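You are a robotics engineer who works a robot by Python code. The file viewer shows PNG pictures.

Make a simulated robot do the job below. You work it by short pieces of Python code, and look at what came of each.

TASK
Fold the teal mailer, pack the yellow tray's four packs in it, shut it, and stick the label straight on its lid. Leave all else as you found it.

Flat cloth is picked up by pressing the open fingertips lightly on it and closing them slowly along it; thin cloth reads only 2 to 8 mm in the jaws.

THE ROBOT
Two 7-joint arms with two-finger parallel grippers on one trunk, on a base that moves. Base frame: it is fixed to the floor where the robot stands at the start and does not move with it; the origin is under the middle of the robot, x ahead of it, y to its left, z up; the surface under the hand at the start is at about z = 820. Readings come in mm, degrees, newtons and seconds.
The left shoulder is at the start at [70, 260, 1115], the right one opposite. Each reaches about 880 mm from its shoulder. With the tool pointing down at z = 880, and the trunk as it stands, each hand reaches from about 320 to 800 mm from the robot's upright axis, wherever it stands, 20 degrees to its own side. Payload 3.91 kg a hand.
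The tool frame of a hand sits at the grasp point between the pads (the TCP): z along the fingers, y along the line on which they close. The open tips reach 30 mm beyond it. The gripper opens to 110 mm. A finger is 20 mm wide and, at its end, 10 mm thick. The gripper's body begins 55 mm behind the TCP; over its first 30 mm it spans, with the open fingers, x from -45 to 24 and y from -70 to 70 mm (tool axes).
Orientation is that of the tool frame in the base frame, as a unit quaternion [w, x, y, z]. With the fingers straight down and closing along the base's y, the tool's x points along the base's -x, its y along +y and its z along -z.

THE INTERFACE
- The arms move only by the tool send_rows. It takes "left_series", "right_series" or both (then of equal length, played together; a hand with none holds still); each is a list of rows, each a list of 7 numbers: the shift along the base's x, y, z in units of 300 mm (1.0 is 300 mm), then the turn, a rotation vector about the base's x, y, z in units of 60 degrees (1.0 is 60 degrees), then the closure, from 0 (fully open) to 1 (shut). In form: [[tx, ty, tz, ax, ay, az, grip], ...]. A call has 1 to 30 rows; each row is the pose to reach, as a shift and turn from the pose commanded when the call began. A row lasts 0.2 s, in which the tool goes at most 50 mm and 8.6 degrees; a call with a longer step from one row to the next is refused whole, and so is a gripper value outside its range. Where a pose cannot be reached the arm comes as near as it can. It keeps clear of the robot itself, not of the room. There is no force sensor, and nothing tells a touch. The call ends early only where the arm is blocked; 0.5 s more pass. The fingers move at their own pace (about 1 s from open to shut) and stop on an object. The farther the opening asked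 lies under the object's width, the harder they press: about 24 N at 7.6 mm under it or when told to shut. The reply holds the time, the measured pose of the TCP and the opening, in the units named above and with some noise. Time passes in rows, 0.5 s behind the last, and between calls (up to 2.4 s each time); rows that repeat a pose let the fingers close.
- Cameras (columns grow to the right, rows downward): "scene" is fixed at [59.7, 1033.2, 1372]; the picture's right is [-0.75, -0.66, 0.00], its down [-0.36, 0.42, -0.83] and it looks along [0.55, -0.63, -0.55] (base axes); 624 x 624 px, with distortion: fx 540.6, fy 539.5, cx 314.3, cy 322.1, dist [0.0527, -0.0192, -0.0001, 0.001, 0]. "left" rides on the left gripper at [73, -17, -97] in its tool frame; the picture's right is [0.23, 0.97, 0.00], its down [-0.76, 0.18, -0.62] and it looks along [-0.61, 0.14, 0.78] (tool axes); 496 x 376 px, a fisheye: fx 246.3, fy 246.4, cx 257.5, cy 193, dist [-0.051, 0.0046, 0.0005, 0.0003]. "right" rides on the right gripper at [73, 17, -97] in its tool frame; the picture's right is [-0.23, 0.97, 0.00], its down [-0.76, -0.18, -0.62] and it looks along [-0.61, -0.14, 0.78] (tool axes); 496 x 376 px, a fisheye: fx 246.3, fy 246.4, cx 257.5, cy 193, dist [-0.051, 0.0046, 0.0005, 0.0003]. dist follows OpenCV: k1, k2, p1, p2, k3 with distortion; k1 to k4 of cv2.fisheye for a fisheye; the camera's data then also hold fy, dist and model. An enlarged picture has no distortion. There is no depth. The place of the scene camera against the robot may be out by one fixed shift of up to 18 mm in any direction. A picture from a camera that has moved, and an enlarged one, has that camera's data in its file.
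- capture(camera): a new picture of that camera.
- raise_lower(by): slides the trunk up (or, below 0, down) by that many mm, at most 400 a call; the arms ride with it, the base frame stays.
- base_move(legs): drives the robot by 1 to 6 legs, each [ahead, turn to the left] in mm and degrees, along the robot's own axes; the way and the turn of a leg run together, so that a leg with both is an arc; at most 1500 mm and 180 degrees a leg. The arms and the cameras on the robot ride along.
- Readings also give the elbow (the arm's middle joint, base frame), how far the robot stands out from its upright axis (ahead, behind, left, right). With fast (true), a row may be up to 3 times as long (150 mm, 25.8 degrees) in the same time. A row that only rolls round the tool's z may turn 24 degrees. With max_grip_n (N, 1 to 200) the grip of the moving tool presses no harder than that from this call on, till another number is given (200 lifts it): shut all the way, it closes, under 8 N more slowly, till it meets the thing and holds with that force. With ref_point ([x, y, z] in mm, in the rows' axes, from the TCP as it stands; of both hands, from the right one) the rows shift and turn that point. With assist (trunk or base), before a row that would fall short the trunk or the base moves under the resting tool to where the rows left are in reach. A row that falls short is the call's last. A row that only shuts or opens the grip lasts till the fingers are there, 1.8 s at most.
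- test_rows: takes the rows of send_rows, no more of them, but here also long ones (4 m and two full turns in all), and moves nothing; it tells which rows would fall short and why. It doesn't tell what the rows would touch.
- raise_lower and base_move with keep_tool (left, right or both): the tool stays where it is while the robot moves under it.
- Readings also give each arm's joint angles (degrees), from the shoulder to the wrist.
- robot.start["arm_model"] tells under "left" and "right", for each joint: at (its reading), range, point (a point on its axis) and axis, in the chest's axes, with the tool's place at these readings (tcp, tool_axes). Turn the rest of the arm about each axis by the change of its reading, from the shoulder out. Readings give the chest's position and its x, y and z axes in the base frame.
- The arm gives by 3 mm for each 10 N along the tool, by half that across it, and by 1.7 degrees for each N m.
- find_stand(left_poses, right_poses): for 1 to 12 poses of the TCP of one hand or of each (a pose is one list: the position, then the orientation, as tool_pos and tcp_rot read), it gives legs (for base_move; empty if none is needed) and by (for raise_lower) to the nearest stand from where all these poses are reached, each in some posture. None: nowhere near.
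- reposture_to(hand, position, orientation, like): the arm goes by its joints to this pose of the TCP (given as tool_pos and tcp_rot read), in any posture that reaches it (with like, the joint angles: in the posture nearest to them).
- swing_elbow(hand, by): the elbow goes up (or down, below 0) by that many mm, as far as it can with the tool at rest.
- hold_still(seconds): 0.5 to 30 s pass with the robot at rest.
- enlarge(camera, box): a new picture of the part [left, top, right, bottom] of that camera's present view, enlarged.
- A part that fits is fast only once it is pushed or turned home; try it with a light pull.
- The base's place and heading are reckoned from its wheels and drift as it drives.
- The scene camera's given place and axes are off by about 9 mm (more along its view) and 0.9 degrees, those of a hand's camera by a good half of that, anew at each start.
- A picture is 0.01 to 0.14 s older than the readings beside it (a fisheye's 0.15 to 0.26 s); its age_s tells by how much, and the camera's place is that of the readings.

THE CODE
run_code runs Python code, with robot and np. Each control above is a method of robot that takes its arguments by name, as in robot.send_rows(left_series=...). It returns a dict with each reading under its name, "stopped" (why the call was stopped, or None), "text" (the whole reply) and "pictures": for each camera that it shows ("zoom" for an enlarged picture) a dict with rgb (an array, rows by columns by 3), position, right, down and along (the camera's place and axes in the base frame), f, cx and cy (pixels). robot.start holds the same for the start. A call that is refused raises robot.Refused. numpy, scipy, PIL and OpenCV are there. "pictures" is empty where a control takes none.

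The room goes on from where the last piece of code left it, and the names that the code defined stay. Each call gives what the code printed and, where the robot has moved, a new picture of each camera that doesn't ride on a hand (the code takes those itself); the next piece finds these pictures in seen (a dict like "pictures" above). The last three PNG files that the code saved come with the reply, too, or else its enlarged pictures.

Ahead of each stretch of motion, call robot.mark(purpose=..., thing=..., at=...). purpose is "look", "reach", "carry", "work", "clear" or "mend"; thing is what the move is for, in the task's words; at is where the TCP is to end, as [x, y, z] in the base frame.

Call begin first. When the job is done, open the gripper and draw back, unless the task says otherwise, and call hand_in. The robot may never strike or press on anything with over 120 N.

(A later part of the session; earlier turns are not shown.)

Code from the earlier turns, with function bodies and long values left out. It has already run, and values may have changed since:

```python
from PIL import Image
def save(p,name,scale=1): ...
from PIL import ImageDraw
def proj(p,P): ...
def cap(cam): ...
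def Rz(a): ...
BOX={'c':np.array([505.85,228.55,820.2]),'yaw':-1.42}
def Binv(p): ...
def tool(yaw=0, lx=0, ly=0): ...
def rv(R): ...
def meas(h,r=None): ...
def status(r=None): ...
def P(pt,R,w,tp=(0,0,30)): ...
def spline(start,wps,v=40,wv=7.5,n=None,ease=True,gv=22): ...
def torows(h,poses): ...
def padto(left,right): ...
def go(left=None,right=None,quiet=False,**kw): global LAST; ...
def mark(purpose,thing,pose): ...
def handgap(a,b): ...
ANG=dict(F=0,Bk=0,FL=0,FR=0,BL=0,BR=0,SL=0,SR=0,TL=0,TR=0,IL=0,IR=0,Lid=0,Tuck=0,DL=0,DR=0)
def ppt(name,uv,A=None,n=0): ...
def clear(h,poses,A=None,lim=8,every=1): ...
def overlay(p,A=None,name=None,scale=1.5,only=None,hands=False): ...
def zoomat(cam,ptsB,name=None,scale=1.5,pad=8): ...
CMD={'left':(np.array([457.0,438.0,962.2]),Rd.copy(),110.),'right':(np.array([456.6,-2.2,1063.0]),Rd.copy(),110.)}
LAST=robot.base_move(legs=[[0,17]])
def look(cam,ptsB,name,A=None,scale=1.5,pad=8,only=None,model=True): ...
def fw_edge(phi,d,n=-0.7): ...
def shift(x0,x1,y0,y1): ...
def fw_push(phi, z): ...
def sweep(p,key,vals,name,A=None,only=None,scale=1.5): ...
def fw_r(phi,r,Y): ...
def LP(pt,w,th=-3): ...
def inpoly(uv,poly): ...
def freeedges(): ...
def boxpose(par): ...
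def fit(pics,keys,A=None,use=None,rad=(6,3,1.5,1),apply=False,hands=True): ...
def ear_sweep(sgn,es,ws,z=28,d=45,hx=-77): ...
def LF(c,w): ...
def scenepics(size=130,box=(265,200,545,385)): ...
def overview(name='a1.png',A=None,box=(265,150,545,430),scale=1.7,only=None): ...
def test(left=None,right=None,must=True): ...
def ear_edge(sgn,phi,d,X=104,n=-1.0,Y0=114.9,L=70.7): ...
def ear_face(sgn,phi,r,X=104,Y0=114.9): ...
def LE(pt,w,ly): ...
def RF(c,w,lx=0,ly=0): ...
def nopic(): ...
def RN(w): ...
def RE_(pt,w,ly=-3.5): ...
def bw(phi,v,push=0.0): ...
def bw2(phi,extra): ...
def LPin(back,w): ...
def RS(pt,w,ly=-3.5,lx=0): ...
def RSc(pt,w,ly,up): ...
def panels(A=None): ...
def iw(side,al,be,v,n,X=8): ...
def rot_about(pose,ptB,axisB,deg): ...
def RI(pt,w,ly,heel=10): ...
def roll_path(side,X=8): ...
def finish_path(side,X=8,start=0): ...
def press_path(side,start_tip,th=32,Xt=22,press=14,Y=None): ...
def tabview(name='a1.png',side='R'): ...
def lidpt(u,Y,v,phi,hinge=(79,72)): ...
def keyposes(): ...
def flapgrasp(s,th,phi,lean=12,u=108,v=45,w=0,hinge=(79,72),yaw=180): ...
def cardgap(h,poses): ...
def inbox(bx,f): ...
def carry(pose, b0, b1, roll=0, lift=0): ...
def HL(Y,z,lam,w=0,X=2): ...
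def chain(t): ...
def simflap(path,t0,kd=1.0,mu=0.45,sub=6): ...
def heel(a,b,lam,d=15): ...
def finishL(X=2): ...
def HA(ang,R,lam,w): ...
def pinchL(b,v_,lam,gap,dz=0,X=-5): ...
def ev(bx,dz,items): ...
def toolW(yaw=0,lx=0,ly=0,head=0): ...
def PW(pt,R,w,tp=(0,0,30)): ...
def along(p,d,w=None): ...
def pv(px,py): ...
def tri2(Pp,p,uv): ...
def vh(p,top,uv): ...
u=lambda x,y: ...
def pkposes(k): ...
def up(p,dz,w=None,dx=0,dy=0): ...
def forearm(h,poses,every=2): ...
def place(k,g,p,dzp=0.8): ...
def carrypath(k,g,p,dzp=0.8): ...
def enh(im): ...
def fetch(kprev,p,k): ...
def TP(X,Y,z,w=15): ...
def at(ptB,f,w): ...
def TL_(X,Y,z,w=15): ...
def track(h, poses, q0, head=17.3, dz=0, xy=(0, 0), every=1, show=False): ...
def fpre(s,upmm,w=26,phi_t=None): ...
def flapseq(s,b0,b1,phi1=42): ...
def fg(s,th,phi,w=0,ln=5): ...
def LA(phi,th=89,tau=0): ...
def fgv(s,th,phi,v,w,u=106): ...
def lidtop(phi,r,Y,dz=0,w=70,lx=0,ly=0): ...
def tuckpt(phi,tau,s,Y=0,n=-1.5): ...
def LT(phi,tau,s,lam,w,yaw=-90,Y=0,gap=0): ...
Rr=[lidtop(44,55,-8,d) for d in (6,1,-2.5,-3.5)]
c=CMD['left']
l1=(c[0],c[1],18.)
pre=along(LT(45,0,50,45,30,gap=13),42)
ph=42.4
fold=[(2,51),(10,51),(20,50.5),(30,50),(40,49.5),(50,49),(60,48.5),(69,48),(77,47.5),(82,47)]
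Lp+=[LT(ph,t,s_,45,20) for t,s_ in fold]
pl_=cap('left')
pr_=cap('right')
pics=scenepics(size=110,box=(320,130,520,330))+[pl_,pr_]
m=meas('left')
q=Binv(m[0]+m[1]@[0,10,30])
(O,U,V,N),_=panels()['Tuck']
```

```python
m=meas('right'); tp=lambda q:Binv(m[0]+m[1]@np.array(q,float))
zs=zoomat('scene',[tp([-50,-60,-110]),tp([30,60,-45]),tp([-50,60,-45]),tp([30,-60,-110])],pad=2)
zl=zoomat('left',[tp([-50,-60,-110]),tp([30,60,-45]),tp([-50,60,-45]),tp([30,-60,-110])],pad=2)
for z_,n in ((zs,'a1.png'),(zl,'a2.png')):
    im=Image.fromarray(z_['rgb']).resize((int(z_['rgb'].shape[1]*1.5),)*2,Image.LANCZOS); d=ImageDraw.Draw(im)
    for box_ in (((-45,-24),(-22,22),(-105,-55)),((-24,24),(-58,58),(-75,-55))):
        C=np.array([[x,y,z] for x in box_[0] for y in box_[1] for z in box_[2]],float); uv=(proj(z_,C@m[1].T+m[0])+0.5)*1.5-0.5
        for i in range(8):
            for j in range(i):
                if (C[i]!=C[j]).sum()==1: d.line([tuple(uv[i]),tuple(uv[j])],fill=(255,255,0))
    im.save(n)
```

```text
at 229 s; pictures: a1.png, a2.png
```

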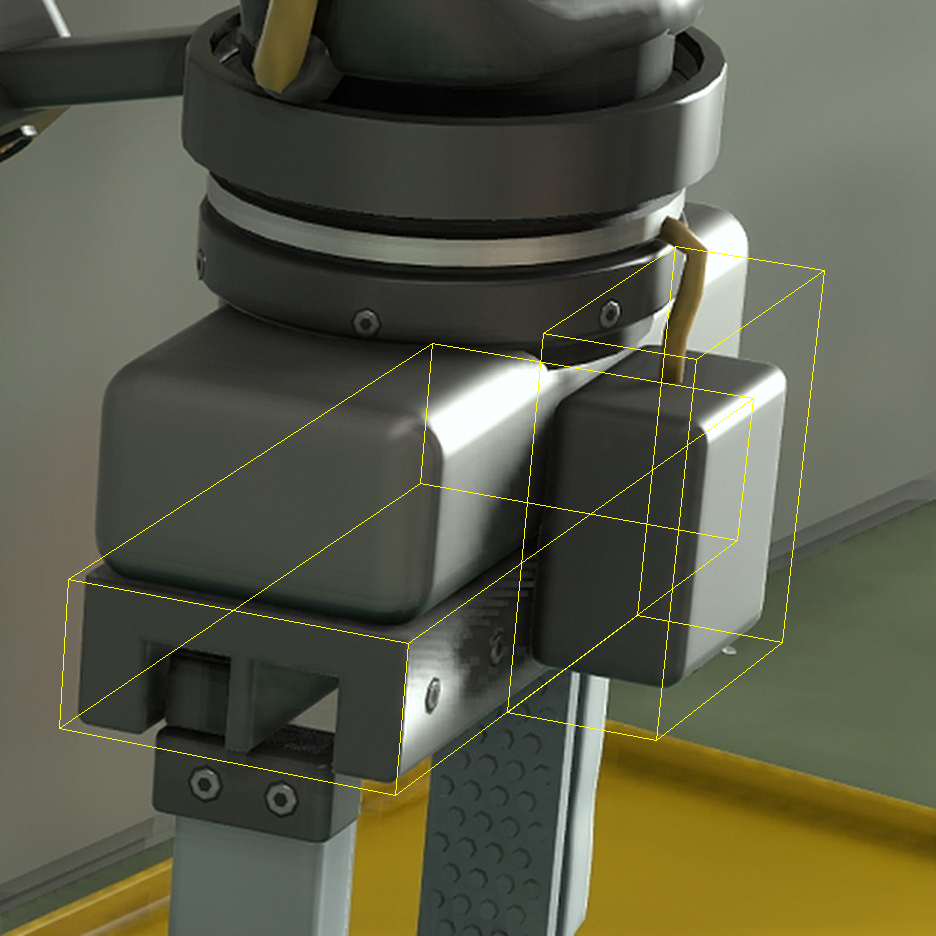

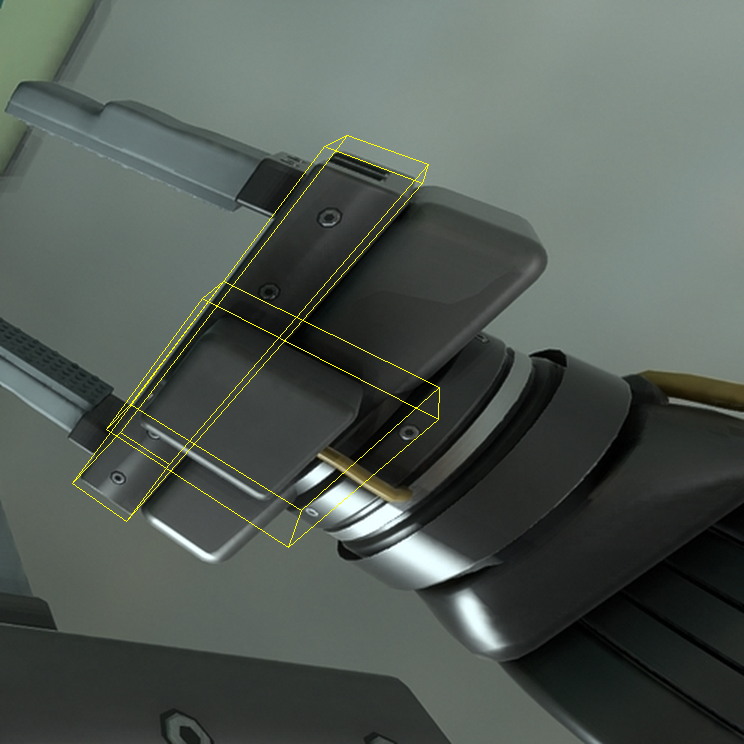

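```python
HG=(81.0,72.25)
def hookz(th,phi):
    # contact height on the fingers that lets the motor block hold the lid at phi
    from scipy.optimize import brentq
    t=np.radians(th); a=np.radians(phi)
    f=lambda d:(d*np.cos(t)-31.5*np.sin(t))*np.cos(a)-(31.5*np.cos(t)+d*np.sin(t))*np.sin(a)-0.8
    return brentq(f,0,200)-59
def hook(th,phi,gap=0.6,dz=0,Y=-8):
    ps=P([HG[0],Y,HG[1]],tool(180,-th,0),70,(-12.5-gap,0,hookz(th,phi))); return along(ps,dz)
print([(th,ph_,round(hookz(th,ph_),1)) for th,ph_ in ((20,27),(18,34),(22,26),(26,18),(30,8),(34,0))])
Rr=spline(CMD['right'],[P([88,-8,100],tool(180,-8,0),70),hook(19,27,7,34),hook(20,27,2,12),hook(20,27,0.8,-2)],v=20,wv=6)
A0={'Lid':ANG['Lid'],'Tuck':2,'DL':88.5,'DR':88.5}
clear('right',Rr,A0,lim=6)
n=len(Rr); c=CMD['left']; ph=27.5
def LN(phi,tau,lam,w,back=0,gap=0):
    rho=np.radians(90-(phi-tau)-lam); s_=65-(w-3*np.cos(rho))/np.sin(rho)
    return LT(phi,tau,s_+back,lam,w,gap=gap)
L1=spline(c,[LT(ph,0,24,44,26,gap=2.5),LT(ph,0,38,32,28,gap=4),LT(ph,0,45,16,28,gap=5),LN(ph,0,4,24,back=5,gap=4)],v=14,wv=7)
clear('left',L1[1:],LA(ph,88.5,0),lim=6); Lp=[c]*n+L1
print(n,len(Lp),min(handgap(x,Rr[-1]) for x in L1),track('left',L1,LAST['left_joint angles'])[0],track('right',Rr,LAST['right_joint angles'])[0])
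test(left=Lp,right=Rr); nopic()
```

```text
[(20, 27, -24.0), (18, 34, -17.4), (22, 26, -22.8), (26, 18, -27.5), (30, 8, -33.4), (34, 0, -36.8)]
right near: {('f+', 'Bk'): (1.7, 6), ('f+', 'Lid'): (1.5, 6), ('f-', 'Bk'): (1.7, 6), ('f-', 'Lid'): (1.5, 6), ('body', 'Lid'): (-0.2, 6)}
left near: {('f+', 'Tuck'): (4.0, 1), ('f-', 'Tuck'): (1.9, 6)}
7 15 37.13708752536282 (13, 0, [133, -9, -119, 127, -63, -22, 126]) (9, 0, [114, -13, -132, 52, -64, 46, -15])
TEST: left hand would fall short: row 15 (row 15: the arm would meet the other arm; short by 4.0 mm and 4.0 degrees; another posture of the arm reaches the last pose; with assist the robot looks for a place from which the rows are in reach)
Traceback (most recent call last):
  File "code144", line 21, in <module>
    test(left=Lp,right=Rr); nopic()
    ~~~~^^^^^^^^^^^^^^^^^^
  File "code48", line 10, in test
    if must and 'every row is in reach' not in t: raise RuntimeError('test failed')
                                                  ^^^^^^^^^^^^^^^^^^^^^^^^^^^^^^^^^
RuntimeError: test failed
at 229 s; pictures: scene
```

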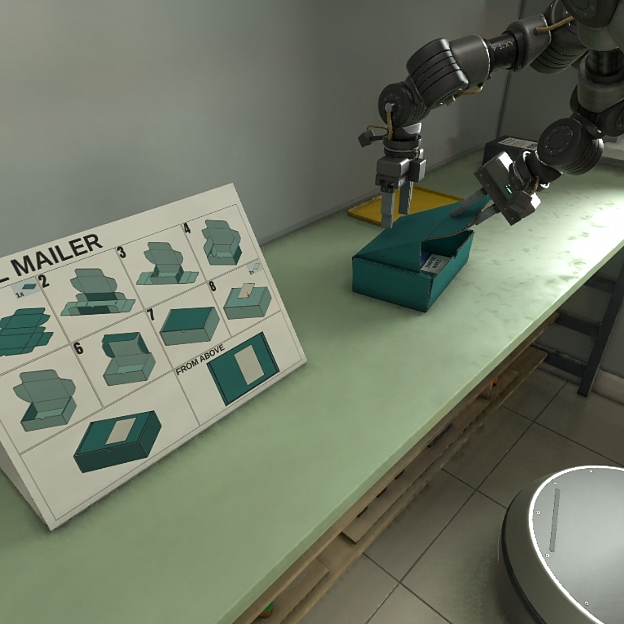

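```python
YL=20
def LN(phi,tau,lam,w,back=0,gap=0):
    rho=np.radians(90-(phi-tau)-lam); s_=65-(w-3*np.cos(rho))/np.sin(rho)
    return LT(phi,tau,s_+back,lam,w,gap=gap,Y=YL)
def hook(th,phi,gap=0.6,dz=0,Y=-4,w=90):
    ps=P([HG[0],Y,HG[1]],tool(180,-th,0),w,(-12.5-gap,0,hookz(th,phi))); return along(ps,dz)
Rr=spline(CMD['right'],[P([90,-6,100],tool(180,-7,0),80),hook(14,27,7,38),hook(14,27,2,14),hook(14,27,0.8,-2)],v=20,wv=6)
clear('right',Rr,A0,lim=14); n=len(Rr)
L1=spline(c,[LT(ph,0,24,44,26,gap=2.5,Y=3),LT(ph,0,38,33,28,gap=4,Y=12),LT(ph,0,44,20,28,gap=5,Y=YL),LN(ph,0,9,24,back=5,gap=4)],v=14,wv=7)
clear('left',L1[1:],LA(ph,88.5,0),lim=6); Lp=[c]*n+L1
print(n,len(Lp),min(handgap(x,Rr[-1]) for x in L1),track('right',Rr,LAST['right_joint angles'])[0])
test(left=Lp+[LN(ph,4,9,24,back=-6),LN(ph,20,20,24,back=-4)],right=Rr); nopic()
```

```text
right near: {('f+', 'Bk'): (1.4, 7), ('f+', 'Lid'): (1.8, 7), ('f-', 'Bk'): (1.4, 7), ('f-', 'Lid'): (1.8, 7), ('body', 'Lid'): (-0.9, 7), ('f+', 'table'): (12.3, 7), ('f-', 'table'): (12.3, 7)}
left near: {('f+', 'Tuck'): (4.0, 1), ('f-', 'Tuck'): (1.4, 6)}
8 16 62.647843213899975 (8, 1, [113, -14, -133, 48, -64, 44, -17])
TEST: every row is in reach
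at 229 s; pictures: scene, none.png
```

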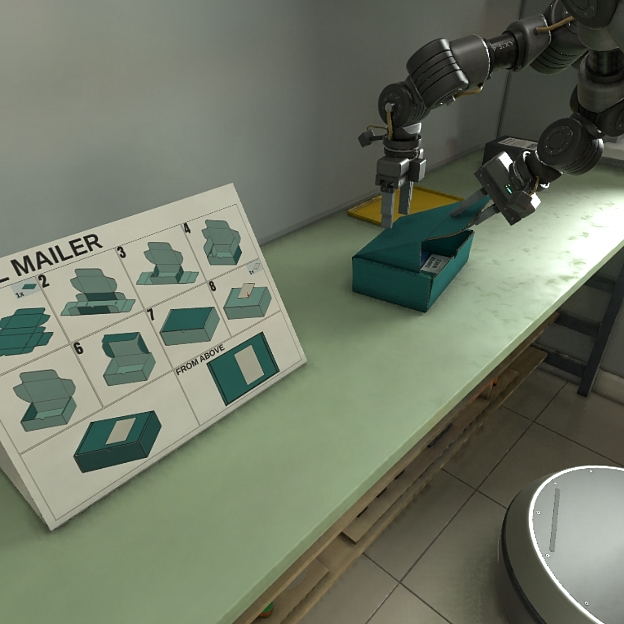

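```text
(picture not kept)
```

```python
mark('mend','tuck flap of the lid: take it by its edge',Lp[-1])
go(left=Lp,right=Rr)
def lidfit(A,rad=(8,5,3,1.5,1)):
    global pl_,pr_,pics
    pl_=cap('left'); pr_=cap('right'); pics=scenepics(size=110,box=(320,150,520,330))+[pl_,pr_]
    par=fit(pics,['x','y','yaw','F','Bk','Lid','Tuck'],A={'F':86.5,**A},rad=rad,apply=True)
    print('phi',180-ANG['Bk']-ANG['Lid'],'hinge',ppt('Bk',(0,71)).round(1),'tuck tip',ppt('Tuck',(0,65)).round(1))
    m=meas('left'); (O,U,V,N),_=panels()['Tuck']
    for sg in (1,-1): q=Binv(m[0]+m[1]@[0,sg*m[2]/2,30]); print('pad edge',q.round(1),'s,n',round((q-O)@V,1),round((q-O)@N,1))
    look('scene',[[-120,-130,0],[100,130,0],[0,-120,200],[-120,130,0]],'a3.png'); overlay(pl_,None,'a1.png',2,only=['Lid','F','Tuck','DR'])
ANG.update(DL=88.5,DR=88.5); lidfit(LA(28,88.5,0))
```

```text
left tipB [-97.4  20.3 162.7] meas-cmd [-1.9  0.4  0.4] [-0.2  0.1  0.2] w 23.7 q [ 131    4 -115  108  -58   24   97]
right tipB [111.   -3.3  16.8] meas-cmd [2.  0.7 2. ] [-0.1  0.2 -0.2] w 89.8 q [ 102  -13 -126   47  -62   21  -17]
t 233.2 stopped None chest [0.0, 0.2, 1117.0]
fit {'x': -0.52, 'y': -0.19, 'yaw': -0.08, 'F': 86.24, 'Bk': 85.44, 'Lid': 66.31, 'Tuck': 1.19} n 305 med 0.23 {'DL': (38, 0.3), 'DR': (2, 0.9), 'F': (105, 0.2), 'FL': (1, 0.2), 'IL': (6, 0.6), 'IR': (16, 0.3), 'SL': (46, 0.1), 'SR': (15, 0.5), 'Tuck': (67, 0.2), 'base': (9, 0.5)}
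phi 28.24826756162186 hinge [80.6  0.  72.3] tuck tip [-105.9    0.   170.9]
pad edge [-85.2  20.4 164.5] s,n 43.7 -3.7
pad edge [-108.6   20.3  160.8] s,n 62.8 10.3
at 233 s; pictures: scene, a3.png, a1.png
```

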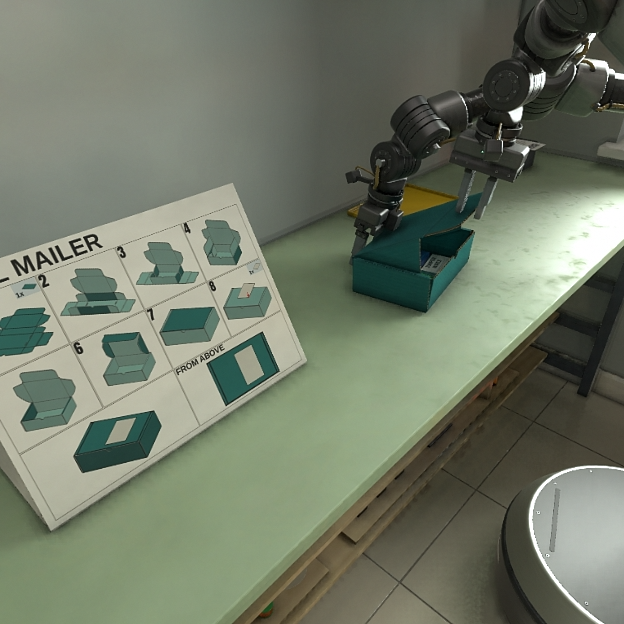

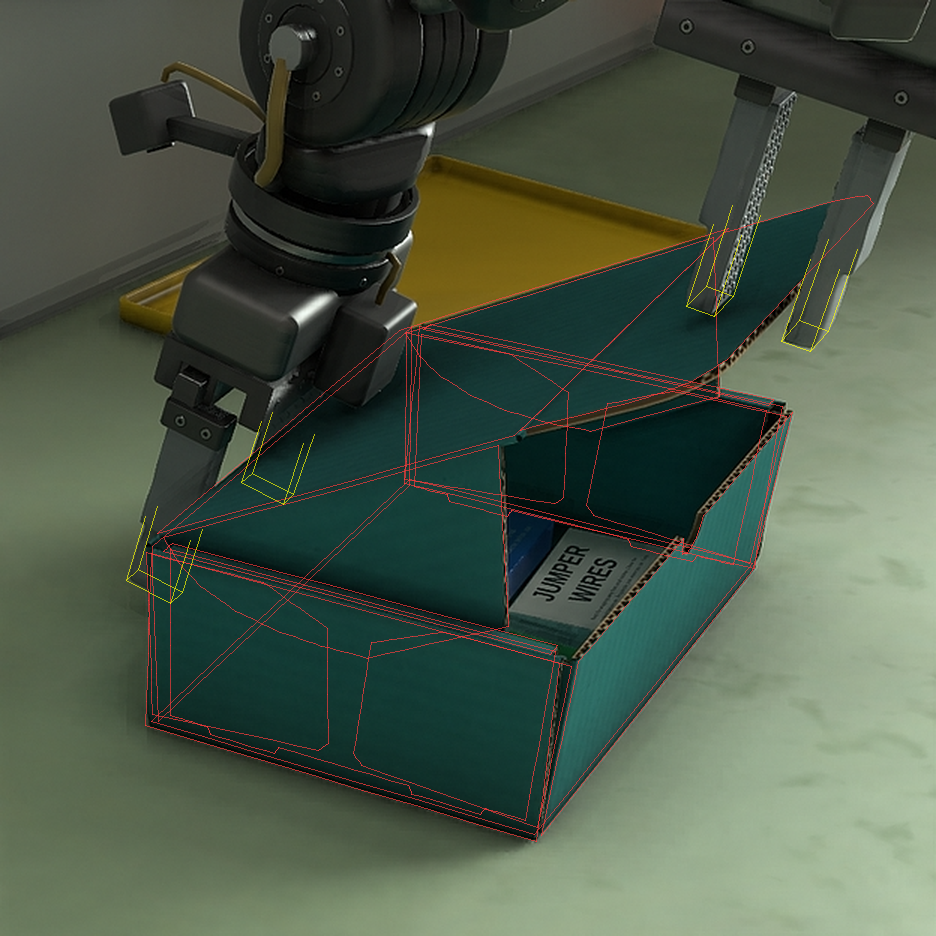

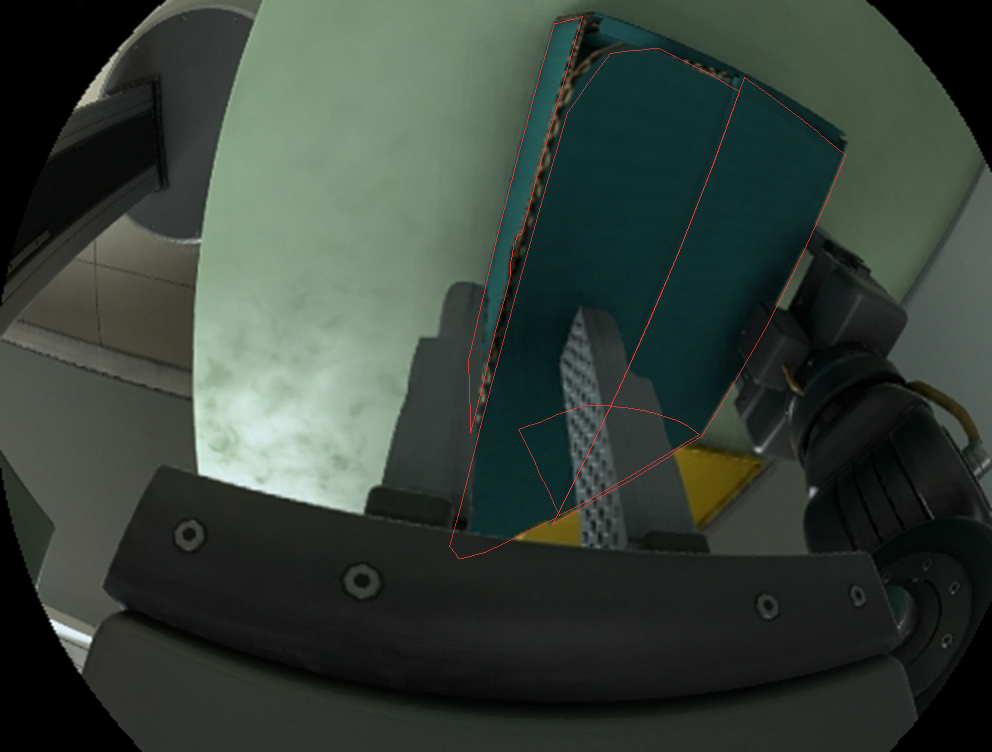

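```python
HG=(80.8,72.25)
spec=[(27,4,9,1.5),(27,6,10,-3),(27,11,13,-4.5),(27.5,18,17,-4.5),(28,26,22,-4),(28.5,34,28,-3.5),(29.5,42,34,-3),(30.5,50,40,-2.5),(31.5,58,45,-2),(32,65,48,-2)]
off=Rz(BOX['yaw'])@[1.5,0,0]
Lp=[(p_[0]+off,p_[1],24.) for a,b,l,k in spec for p_ in [LN(a,b,l,24,back=k)]]
Rr=[hook(14,28,-1,-1),hook(14,31,-1.5,-1),hook(14,33,-1.5,-1)]
test(left=Lp,right=Rr)
mark('work','tuck flap of the lid: fold it down',Lp[-1])
go(left=Lp,right=Rr)
lidfit(LA(32,88.5,63),rad=(12,8,5,3,1.5,1))
```

```text
TEST: every row is in reach
left tipB [-84.4  21.3 120.7] meas-cmd [-1.4  1.3 -0.1] [ 0.  -0.2 -0.2] w 23.6 q [ 131  -12 -124  133  -66  -31  136]
right tipB [106.   -3.7  22.6] meas-cmd [1.1 0.3 1.1] [-0.  -0.1  0.1] w 89.8 q [ 103  -12 -125   50  -63   19  -16]
t 235.9 stopped None chest [0.8, 0.1, 1116.0]
fit {'x': -0.03, 'y': 0.72, 'yaw': -0.37, 'F': 86.89, 'Bk': 90.79, 'Lid': 55.99, 'Tuck': 61.33} n 225 med 0.17 {'DL': (18, 0.7), 'F': (71, 0.1), 'IR': (16, 0.2), 'SL': (43, 0.1), 'SR': (28, 0.4), 'Tuck': (44, 0.2), 'base': (5, 0.7)}
phi 33.22016505850086 hinge [74.   0.  72.5] tuck tip [-105.4    0.   121.9]
pad edge [-76.6  20.  129.5] s,n 36.0 6.8
pad edge [-92.4  20.  111.9] s,n 58.2 14.9
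at 236 s; pictures: scene, a3.png, a1.png
```

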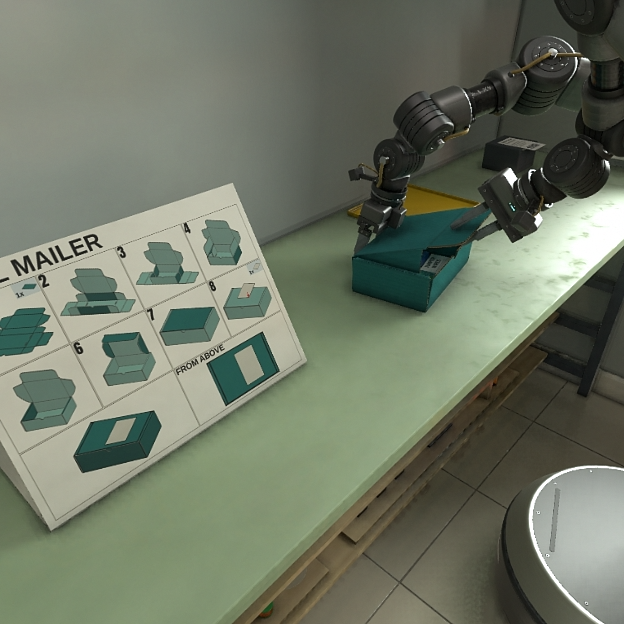

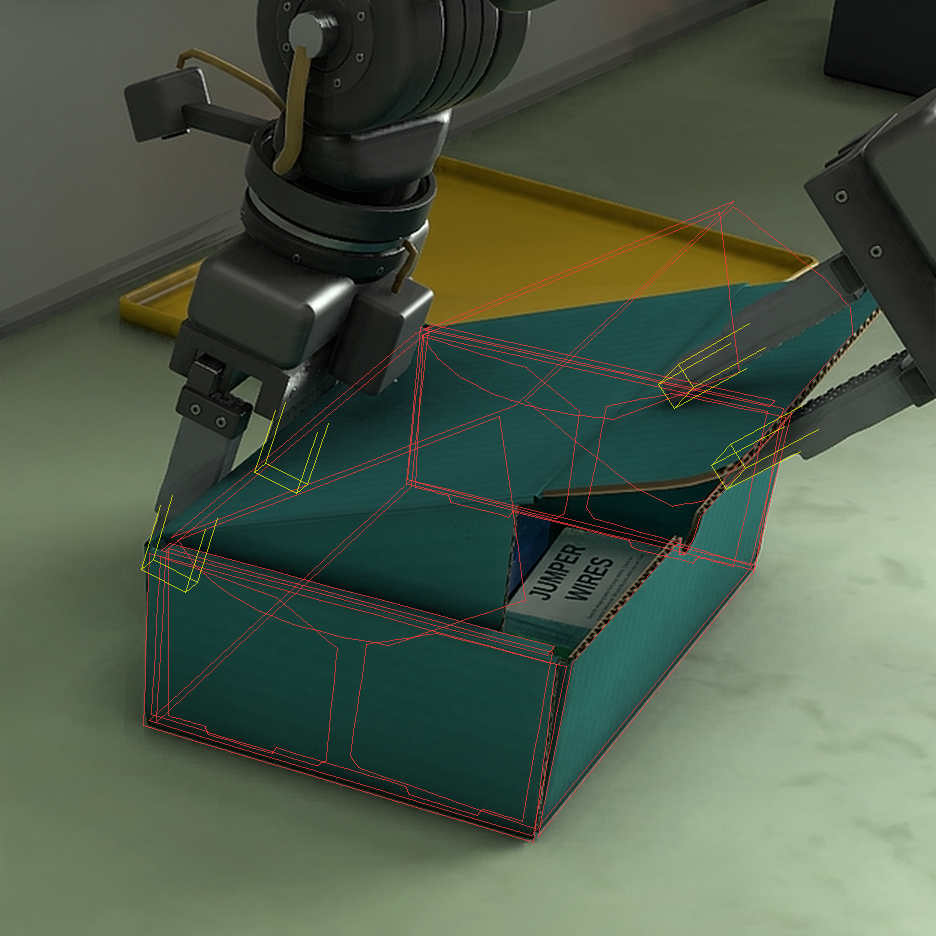

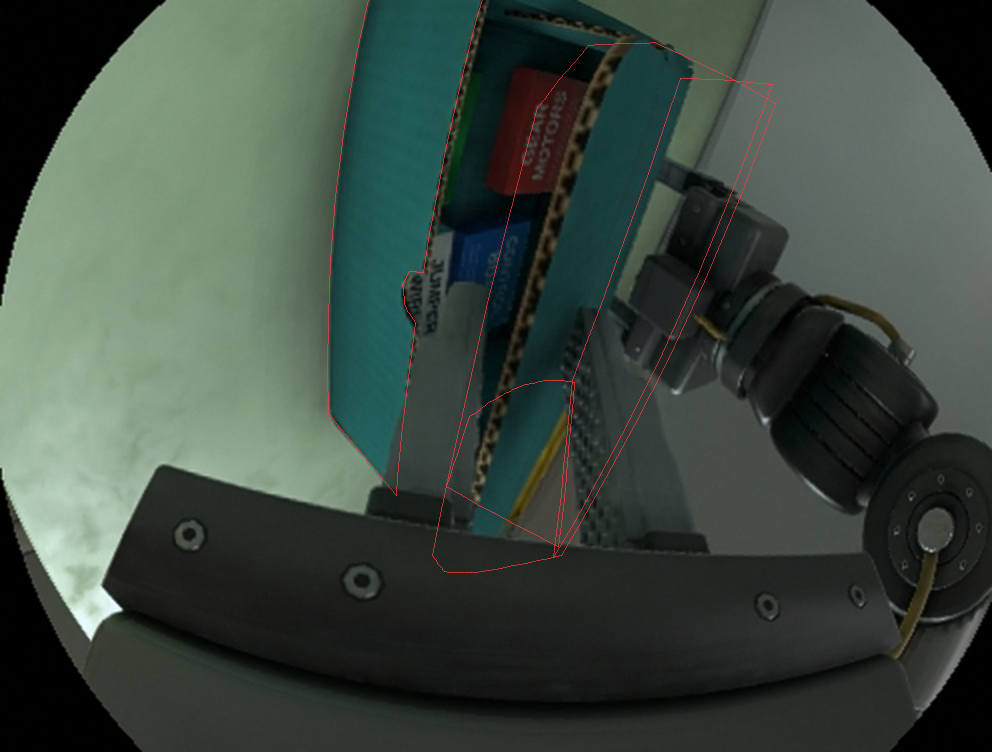

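```python
BOX['yaw']+=0.37; BOX['c']=BOX['c']-Rz(BOX['yaw'])@[0,0.7,0]; ANG['Bk']=85.4
lidfit({'Bk':85.4,'Lid':180-85.4-20.5,'Tuck':4})
HG=(80.6,72.27)
def LEd(phi,tau,lam,w,o=8,dl=0,dn=0):
    q=tuckpt(phi,tau,65.3,YL,0); u_=np.array([HG[0],YL,HG[1]])-q; u_/=np.linalg.norm(u_)
    return P(q+u_*dl+[0,0,-dn],tool(-90,-lam,0),w,(0,-w/2,30-o))
c=CMD['left']; ph=25.5
Rr=[hook(15,29,-1,-1),hook(16.5,25,-1,-1.5),hook(17,24.3,-1,-2)]
L1=spline(c,[LT(24,0,27,46,28,gap=3,Y=YL),LT(ph,0,36,34,32,gap=5,Y=YL),LEd(ph,0,17,38,8,-7),LEd(ph,1,2,40,8,-4)],v=14,wv=7)
clear('left',L1[1:],LA(ph,88.5,0),lim=6); Lp=[c]*3+L1
print(len(Lp),min(handgap(x,Rr[-1]) for x in L1+[LEd(ph,6,2,40,8,12)]))
test(left=Lp+[LEd(ph,6,2,40,8,12),LEd(ph,22,11,40,8,8)],right=Rr)
```

```text
fit {'x': 0.23, 'y': 0.51, 'yaw': -0.26, 'F': 86.75, 'Bk': 85.72, 'Lid': 74.42, 'Tuck': 1.51} n 275 med 0.15 {'DL': (27, 0.3), 'F': (69, 0.1), 'IR': (14, 0.2), 'SL': (40, 0.1), 'SR': (23, 0.3), 'Tuck': (100, 0.1), 'base': (2, 0.4)}
phi 19.864114665246674 hinge [80.3  0.  72.3] tuck tip [-118.7    0.   142.4]
pad edge [-76.8  20.4 129.5] s,n 21.2 -1.0
pad edge [-92.6  20.3 111.9] s,n 30.6 20.7
left near: {('f+', 'Tuck'): (0.7, 0), ('f-', 'Tuck'): (3.4, 7)}
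12 25.258729335792214
TEST: left hand would fall short: row 12, 13 (row 12: the arm would meet the other arm; short by 4.0 mm and 3.0 degrees; another posture of the arm reaches the last pose; with assist the robot looks for a place from which the rows are in reach)
Traceback (most recent call last):
  File "code148", line 12, in <module>
    test(left=Lp+[LEd(ph,6,2,40,8,12),LEd(ph,22,11,40,8,8)],right=Rr)
    ~~~~^^^^^^^^^^^^^^^^^^^^^^^^^^^^^^^^^^^^^^^^^^^^^^^^^^^^^^^^^^^^^
  File "code48", line 10, in test
    if must and 'every row is in reach' not in t: raise RuntimeError('test failed')
                                                  ^^^^^^^^^^^^^^^^^^^^^^^^^^^^^^^^^
RuntimeError: test failed
at 236 s; pictures: scene, a3.png, a1.png
```

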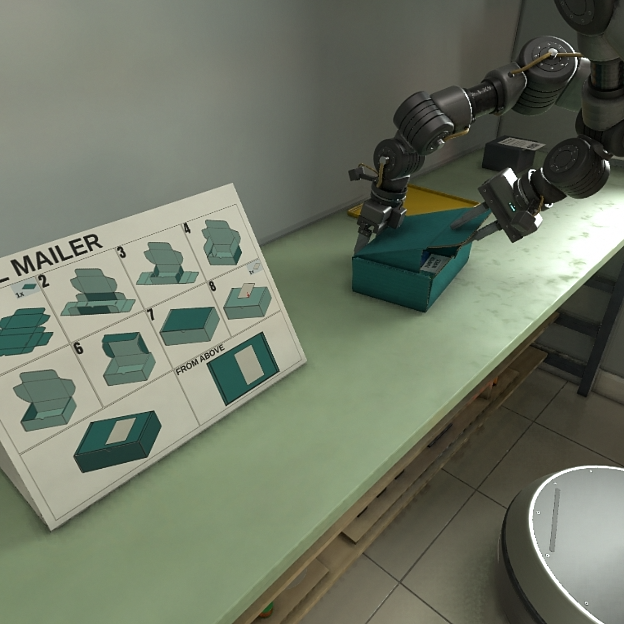

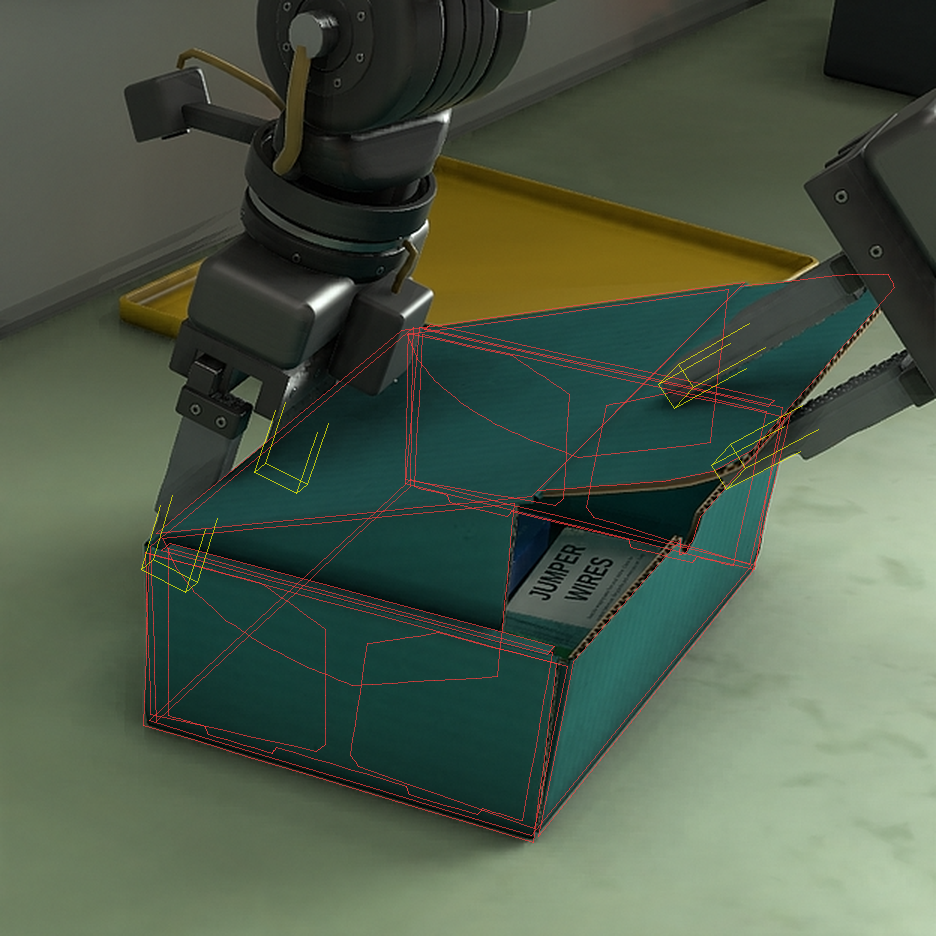

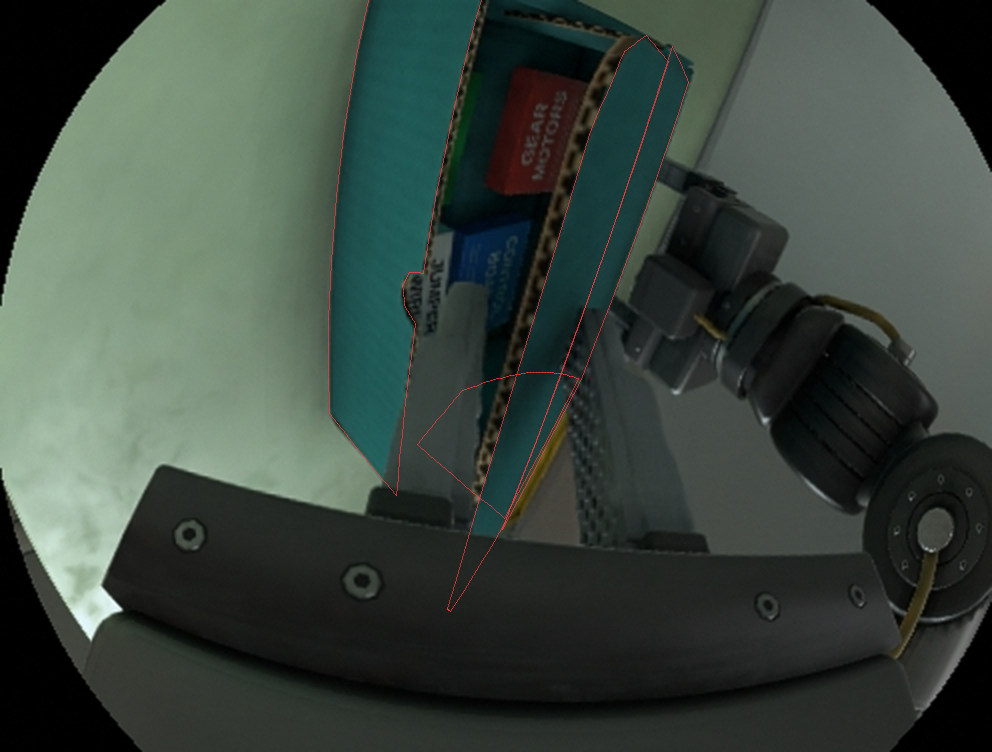

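```python
import inspect
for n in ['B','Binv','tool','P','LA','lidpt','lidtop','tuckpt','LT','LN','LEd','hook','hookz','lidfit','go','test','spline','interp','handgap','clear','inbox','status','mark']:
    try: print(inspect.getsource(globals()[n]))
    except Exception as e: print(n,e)
print(BOX,HG,ANG)
status()
```

```text
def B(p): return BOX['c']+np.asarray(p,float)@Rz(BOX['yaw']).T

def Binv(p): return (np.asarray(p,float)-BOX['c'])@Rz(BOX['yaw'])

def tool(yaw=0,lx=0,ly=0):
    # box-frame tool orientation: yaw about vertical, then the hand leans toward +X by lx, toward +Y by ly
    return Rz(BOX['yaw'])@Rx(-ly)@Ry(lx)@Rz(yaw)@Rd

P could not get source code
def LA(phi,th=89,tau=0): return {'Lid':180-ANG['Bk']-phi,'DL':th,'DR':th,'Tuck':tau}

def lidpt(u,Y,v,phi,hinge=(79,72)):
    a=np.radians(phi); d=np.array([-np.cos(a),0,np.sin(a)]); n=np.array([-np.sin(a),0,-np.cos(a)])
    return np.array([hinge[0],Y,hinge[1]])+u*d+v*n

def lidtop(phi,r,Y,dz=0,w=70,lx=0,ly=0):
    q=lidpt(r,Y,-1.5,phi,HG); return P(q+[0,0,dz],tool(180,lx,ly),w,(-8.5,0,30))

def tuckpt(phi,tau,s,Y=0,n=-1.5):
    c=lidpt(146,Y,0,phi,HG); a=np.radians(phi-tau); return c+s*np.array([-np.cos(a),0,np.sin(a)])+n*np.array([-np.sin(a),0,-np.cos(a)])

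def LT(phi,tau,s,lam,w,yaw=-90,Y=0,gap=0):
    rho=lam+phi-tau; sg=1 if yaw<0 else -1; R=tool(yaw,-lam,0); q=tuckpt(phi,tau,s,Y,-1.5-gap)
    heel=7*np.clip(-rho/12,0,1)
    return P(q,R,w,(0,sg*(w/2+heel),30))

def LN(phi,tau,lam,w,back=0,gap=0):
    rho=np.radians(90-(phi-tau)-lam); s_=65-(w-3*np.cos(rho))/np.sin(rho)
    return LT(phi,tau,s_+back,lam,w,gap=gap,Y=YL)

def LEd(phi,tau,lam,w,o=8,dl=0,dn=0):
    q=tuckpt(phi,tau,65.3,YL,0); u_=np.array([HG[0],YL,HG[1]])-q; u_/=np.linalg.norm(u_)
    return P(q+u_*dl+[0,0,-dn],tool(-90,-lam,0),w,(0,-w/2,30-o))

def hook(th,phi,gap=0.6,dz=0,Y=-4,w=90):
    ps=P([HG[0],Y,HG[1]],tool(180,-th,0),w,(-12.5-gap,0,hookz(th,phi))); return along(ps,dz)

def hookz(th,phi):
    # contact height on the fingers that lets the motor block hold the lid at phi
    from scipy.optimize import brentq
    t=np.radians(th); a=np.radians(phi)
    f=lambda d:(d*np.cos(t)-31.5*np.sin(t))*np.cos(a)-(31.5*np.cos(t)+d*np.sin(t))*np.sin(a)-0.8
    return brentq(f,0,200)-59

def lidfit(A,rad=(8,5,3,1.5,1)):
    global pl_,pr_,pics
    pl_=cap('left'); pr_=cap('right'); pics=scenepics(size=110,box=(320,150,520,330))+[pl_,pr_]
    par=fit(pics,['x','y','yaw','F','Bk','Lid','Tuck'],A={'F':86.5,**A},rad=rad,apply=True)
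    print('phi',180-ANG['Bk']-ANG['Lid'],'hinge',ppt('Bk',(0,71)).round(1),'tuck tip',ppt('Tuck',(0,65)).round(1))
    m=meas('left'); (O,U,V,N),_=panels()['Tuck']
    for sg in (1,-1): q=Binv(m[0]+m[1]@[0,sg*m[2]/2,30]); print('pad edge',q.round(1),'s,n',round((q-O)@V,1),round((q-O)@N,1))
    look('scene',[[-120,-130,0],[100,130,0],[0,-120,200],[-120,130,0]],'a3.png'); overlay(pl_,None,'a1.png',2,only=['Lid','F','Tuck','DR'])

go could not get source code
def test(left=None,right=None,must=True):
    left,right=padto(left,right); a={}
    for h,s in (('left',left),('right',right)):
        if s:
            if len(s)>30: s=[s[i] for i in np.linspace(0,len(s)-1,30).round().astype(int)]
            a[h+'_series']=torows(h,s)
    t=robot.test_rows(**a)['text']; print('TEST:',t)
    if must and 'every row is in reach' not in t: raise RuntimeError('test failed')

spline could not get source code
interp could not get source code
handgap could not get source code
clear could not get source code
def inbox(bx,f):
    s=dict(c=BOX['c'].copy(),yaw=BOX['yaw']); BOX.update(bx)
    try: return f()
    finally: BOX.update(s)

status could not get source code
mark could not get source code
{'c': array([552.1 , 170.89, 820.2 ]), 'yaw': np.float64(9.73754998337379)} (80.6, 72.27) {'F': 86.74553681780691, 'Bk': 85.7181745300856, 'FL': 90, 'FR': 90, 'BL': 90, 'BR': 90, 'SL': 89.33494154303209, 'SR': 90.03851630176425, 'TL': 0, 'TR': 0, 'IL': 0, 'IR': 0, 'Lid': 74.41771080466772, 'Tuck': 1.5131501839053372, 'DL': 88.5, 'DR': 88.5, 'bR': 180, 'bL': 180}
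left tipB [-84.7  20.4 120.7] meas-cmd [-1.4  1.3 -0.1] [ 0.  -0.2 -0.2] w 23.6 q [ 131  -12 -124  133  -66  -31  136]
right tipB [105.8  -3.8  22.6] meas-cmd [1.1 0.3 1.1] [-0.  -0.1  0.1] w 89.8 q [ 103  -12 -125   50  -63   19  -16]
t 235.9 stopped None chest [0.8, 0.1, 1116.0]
at 236 s; pictures: none, as the robot has not moved
```

```python
s_=cap('scene'); pl_=cap('left'); pr_=cap('right')
from PIL import Image
Image.fromarray(s_['rgb']).resize((936,936),Image.LANCZOS).save('a1.png')
Image.fromarray(np.hstack([pl_['rgb'],pr_['rgb']])).resize((1488,564),Image.LANCZOS).save('a2.png')
look('scene',[[-160,-160,0],[160,160,0],[0,-120,260],[-160,160,0]],'a3.png')
```

```text
at 236 s; pictures: a1.png, a2.png, a3.png
```

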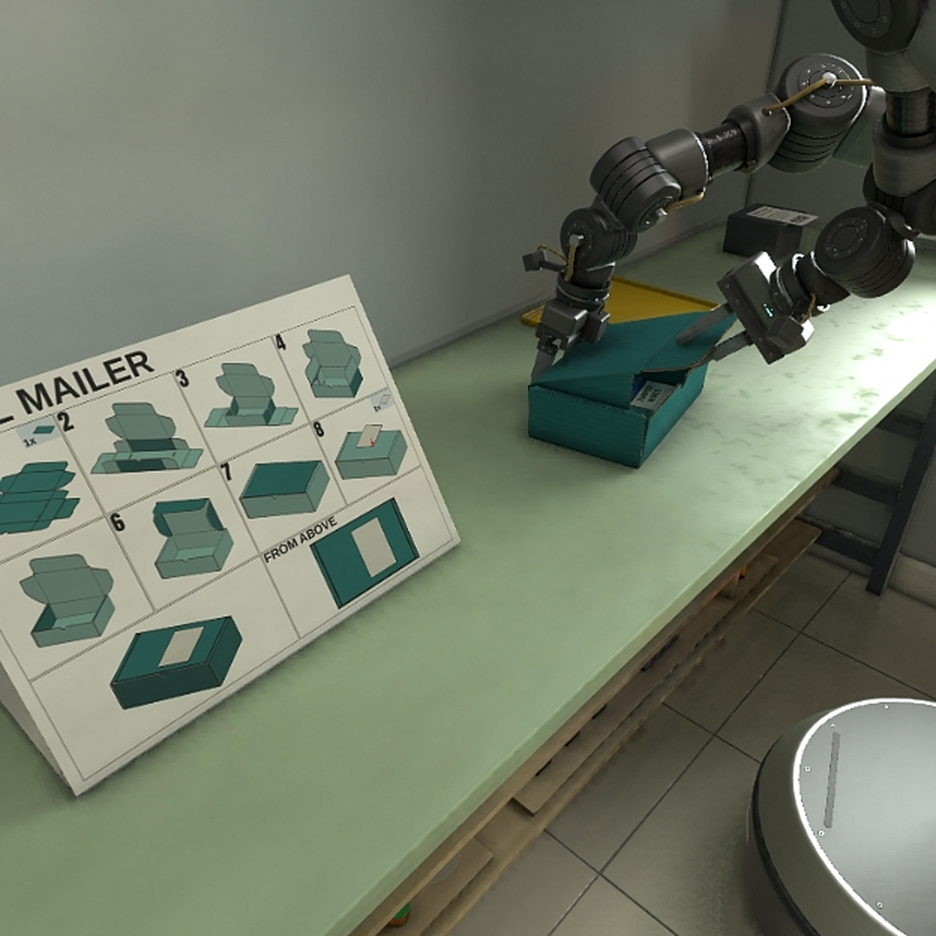

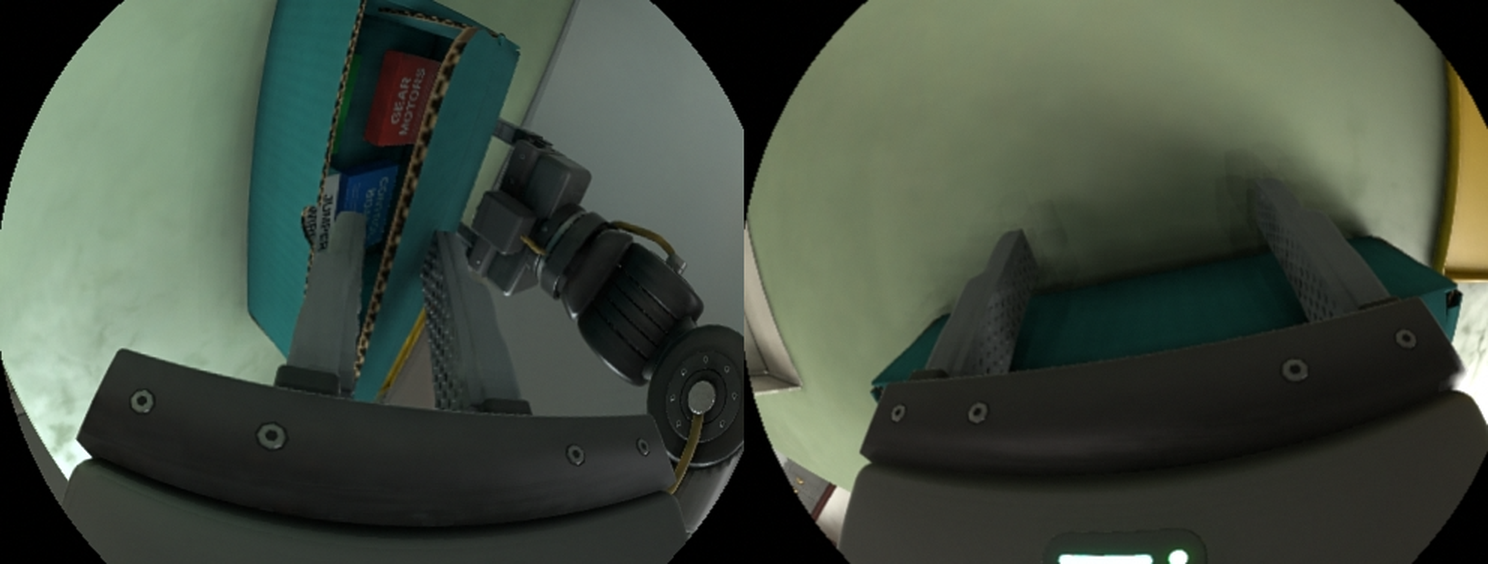

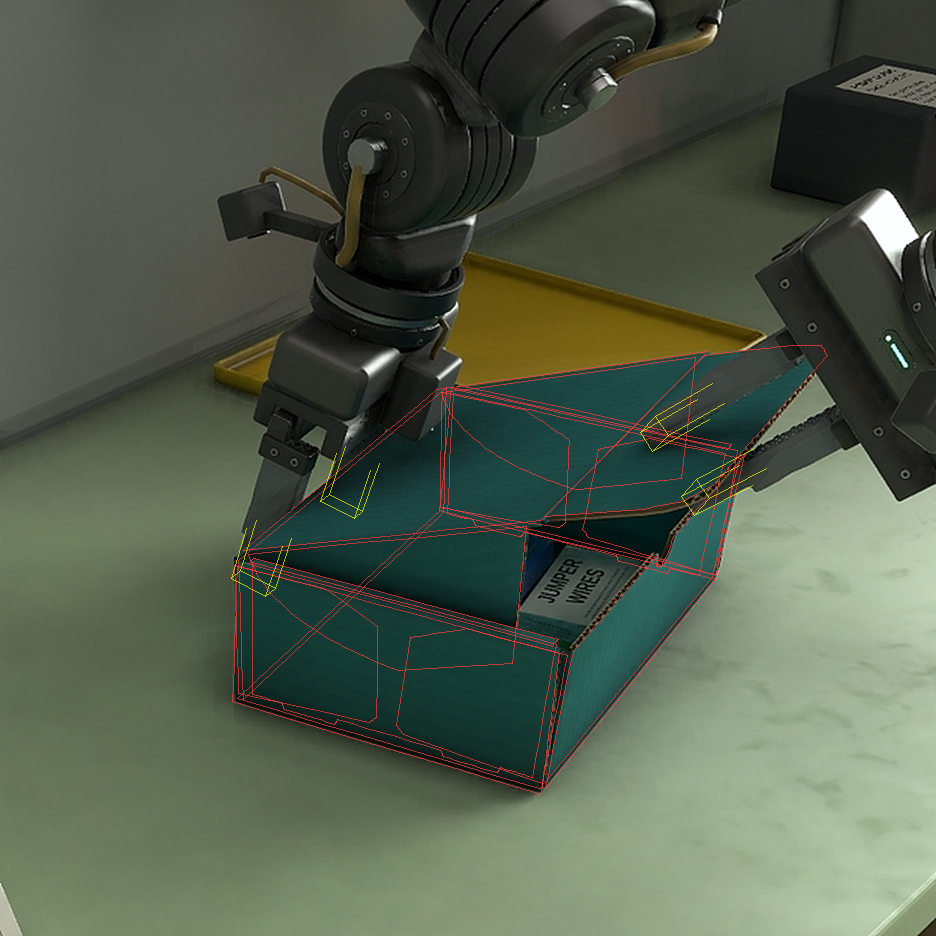

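```python
from scipy.optimize import brentq
(O,U,V,N),poly=panels()['F']; print('F top',ppt('F',(40,71)).round(1),N.round(2), np.array(poly).max(0))
WT=np.array([ppt('F',(40,71))[0]-1.5,0,ppt('F',(40,71))[2]])
def phiw(beta):
    # lid angle at which the tuck (beta below level) lies on the front wall's outer top edge
    b=np.radians(beta); n=np.array([np.sin(b),0,-np.cos(b)])
    return brentq(lambda f:(WT-lidpt(146,0,0,f,HG))@n-1.5,-3,22)
def LF(phi,tau,s,lam,w,gap=0,Y=None):
    Y=YL if Y is None else Y
    beta=tau-phi; q=tuckpt(phi,tau,s,Y,-1.5-gap-7*max(0,np.sin(np.radians(lam-beta))))
    return P(q,tool(-90,-lam,0),w,(0,-w/2,30))
def LQ(X,z,lam,w,Y=None): return P([X,YL if Y is None else Y,z],tool(-90,-lam,0),w,(0,-w/2,30))
def fe(p): return Binv(p[0]+p[1]@[0,-p[2]/2,30])
def re_(p): return Binv(p[0]+p[1]@[0,p[2]/2,30])
for b in (0,10,20,30,40,50,55,60,63): print(b,round(phiw(b),1),fe(LF(phiw(b),b+phiw(b),56,20,60)).round(1))
print('now',fe(CMD['left']).round(1),re_(CMD['left']).round(1))
for th,ph in ((14,33),(20,19.3),(24,19.3),(26,19.3)):
    R_=hook(th,ph,-1,-1)
    print(th,ph,[round(handgap(l,R_)) for l in (CMD['left'],LQ(-130,152,35,40),LF(20,1.5,56,28,45),LF(10,1.5,56,24,50),LF(1,1,56,20,55),LF(phiw(30),30+phiw(30),55,22,60),LF(phiw(55),55+phiw(55),53,30,70),LF(20,85,53,35,72),LF(27,98,53,38,72))])
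```

```text
F top [-79.   40.   72.4] [1.   0.   0.06] [115.   70.7]
0 0.6 [-121.4   20.    77.8]
10 1.7 [-121.    20.    69.5]
20 2.9 [-118.4   20.    61.8]
30 4.2 [-114.2   20.    56.4]
40 6.1 [-108.4   20.    52.9]
50 8.9 [-100.8   20.    52.9]
55 11.2 [-96.   20.   55.5]
60 15.1 [-89.6  20.   62.6]
63 20.7 [-82.7  20.   74.7]
now [-91.4  19.  111.8] [-75.3  19.1 129.7]
14 33 [97, 104, 78, 81, 83, 85, 63, 46, 32]
20 19.3 [90, 87, 62, 67, 66, 67, 57, 38, 29]
24 19.3 [81, 75, 50, 55, 55, 56, 46, 33, 23]
26 19.3 [76, 70, 44, 48, 49, 50, 41, 28, 19]
at 236 s; pictures: none, as the robot has not moved
```

```python
def tt(L,R_):
    ls=spline(CMD['left'],L); rs=spline(CMD['right'],R_)
    try:
        ls,rs=padto(ls,rs); a={}
        for h,s in (('left',ls),('right',rs)):
            if len(s)>30: s=[s[i] for i in np.linspace(0,len(s)-1,30).round().astype(int)]
            a[h+'_series']=torows(h,s)
        t=robot.test_rows(**a)['text']; return 'OK' if 'every row is in reach' in t else t[:160]
    except Exception as e: return str(e)[:200]
YL=35
for name,l,r in [('b0',LF(20,1.5,56,30,45),hook(22,19.3,-1,-1)),
                 ('b1',LF(1,1,56,22,50),hook(22,19.3,-1,-1)),
                 ('c',LF(phiw(55),55+phiw(55),53,36,60),hook(22,19.3,-1,-1)),
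                 ('c2',LF(phiw(55),55+phiw(55),53,36,60),hook(14,30,-1,-1)),
                 ('d1',LF(20,85,53,42,60),hook(14,30,-1,-1)),
                 ('d2',LF(27,98,53,45,60),hook(14,30,-1,-1)),
                 ('d2b',LF(27,98,53,50,55),hook(12,30,-1,-1)),
                 ('d2c',LF(27,98,53,38,68),hook(12,30,-1,-1)),
                 ]:
    print(name,round(handgap(l,r)),fe(l).round(0),re_(l).round(0),tt([l],[r]))
```

```text
b0 60 [-108.   35.  146.] [-69.  35. 169.] OK
b1 67 [-121.   35.   79.] [-75.  35.  98.] OK
c 66 [-94.  35.  58.] [-46.  35.  93.] OK
c2 75 [-94.  35.  58.] [-46.  35.  93.] OK
d1 60 [-80.  35.  75.] [-36.  35. 115.] OK
d2 48 [-68.  35.  89.] [-26.  35. 131.] OK
d2b 59 [-68.  35.  89.] [-33.  35. 131.] OK
d2c 39 [-68.  35.  89.] [-15.  35. 131.] OK
at 236 s; pictures: scene
```

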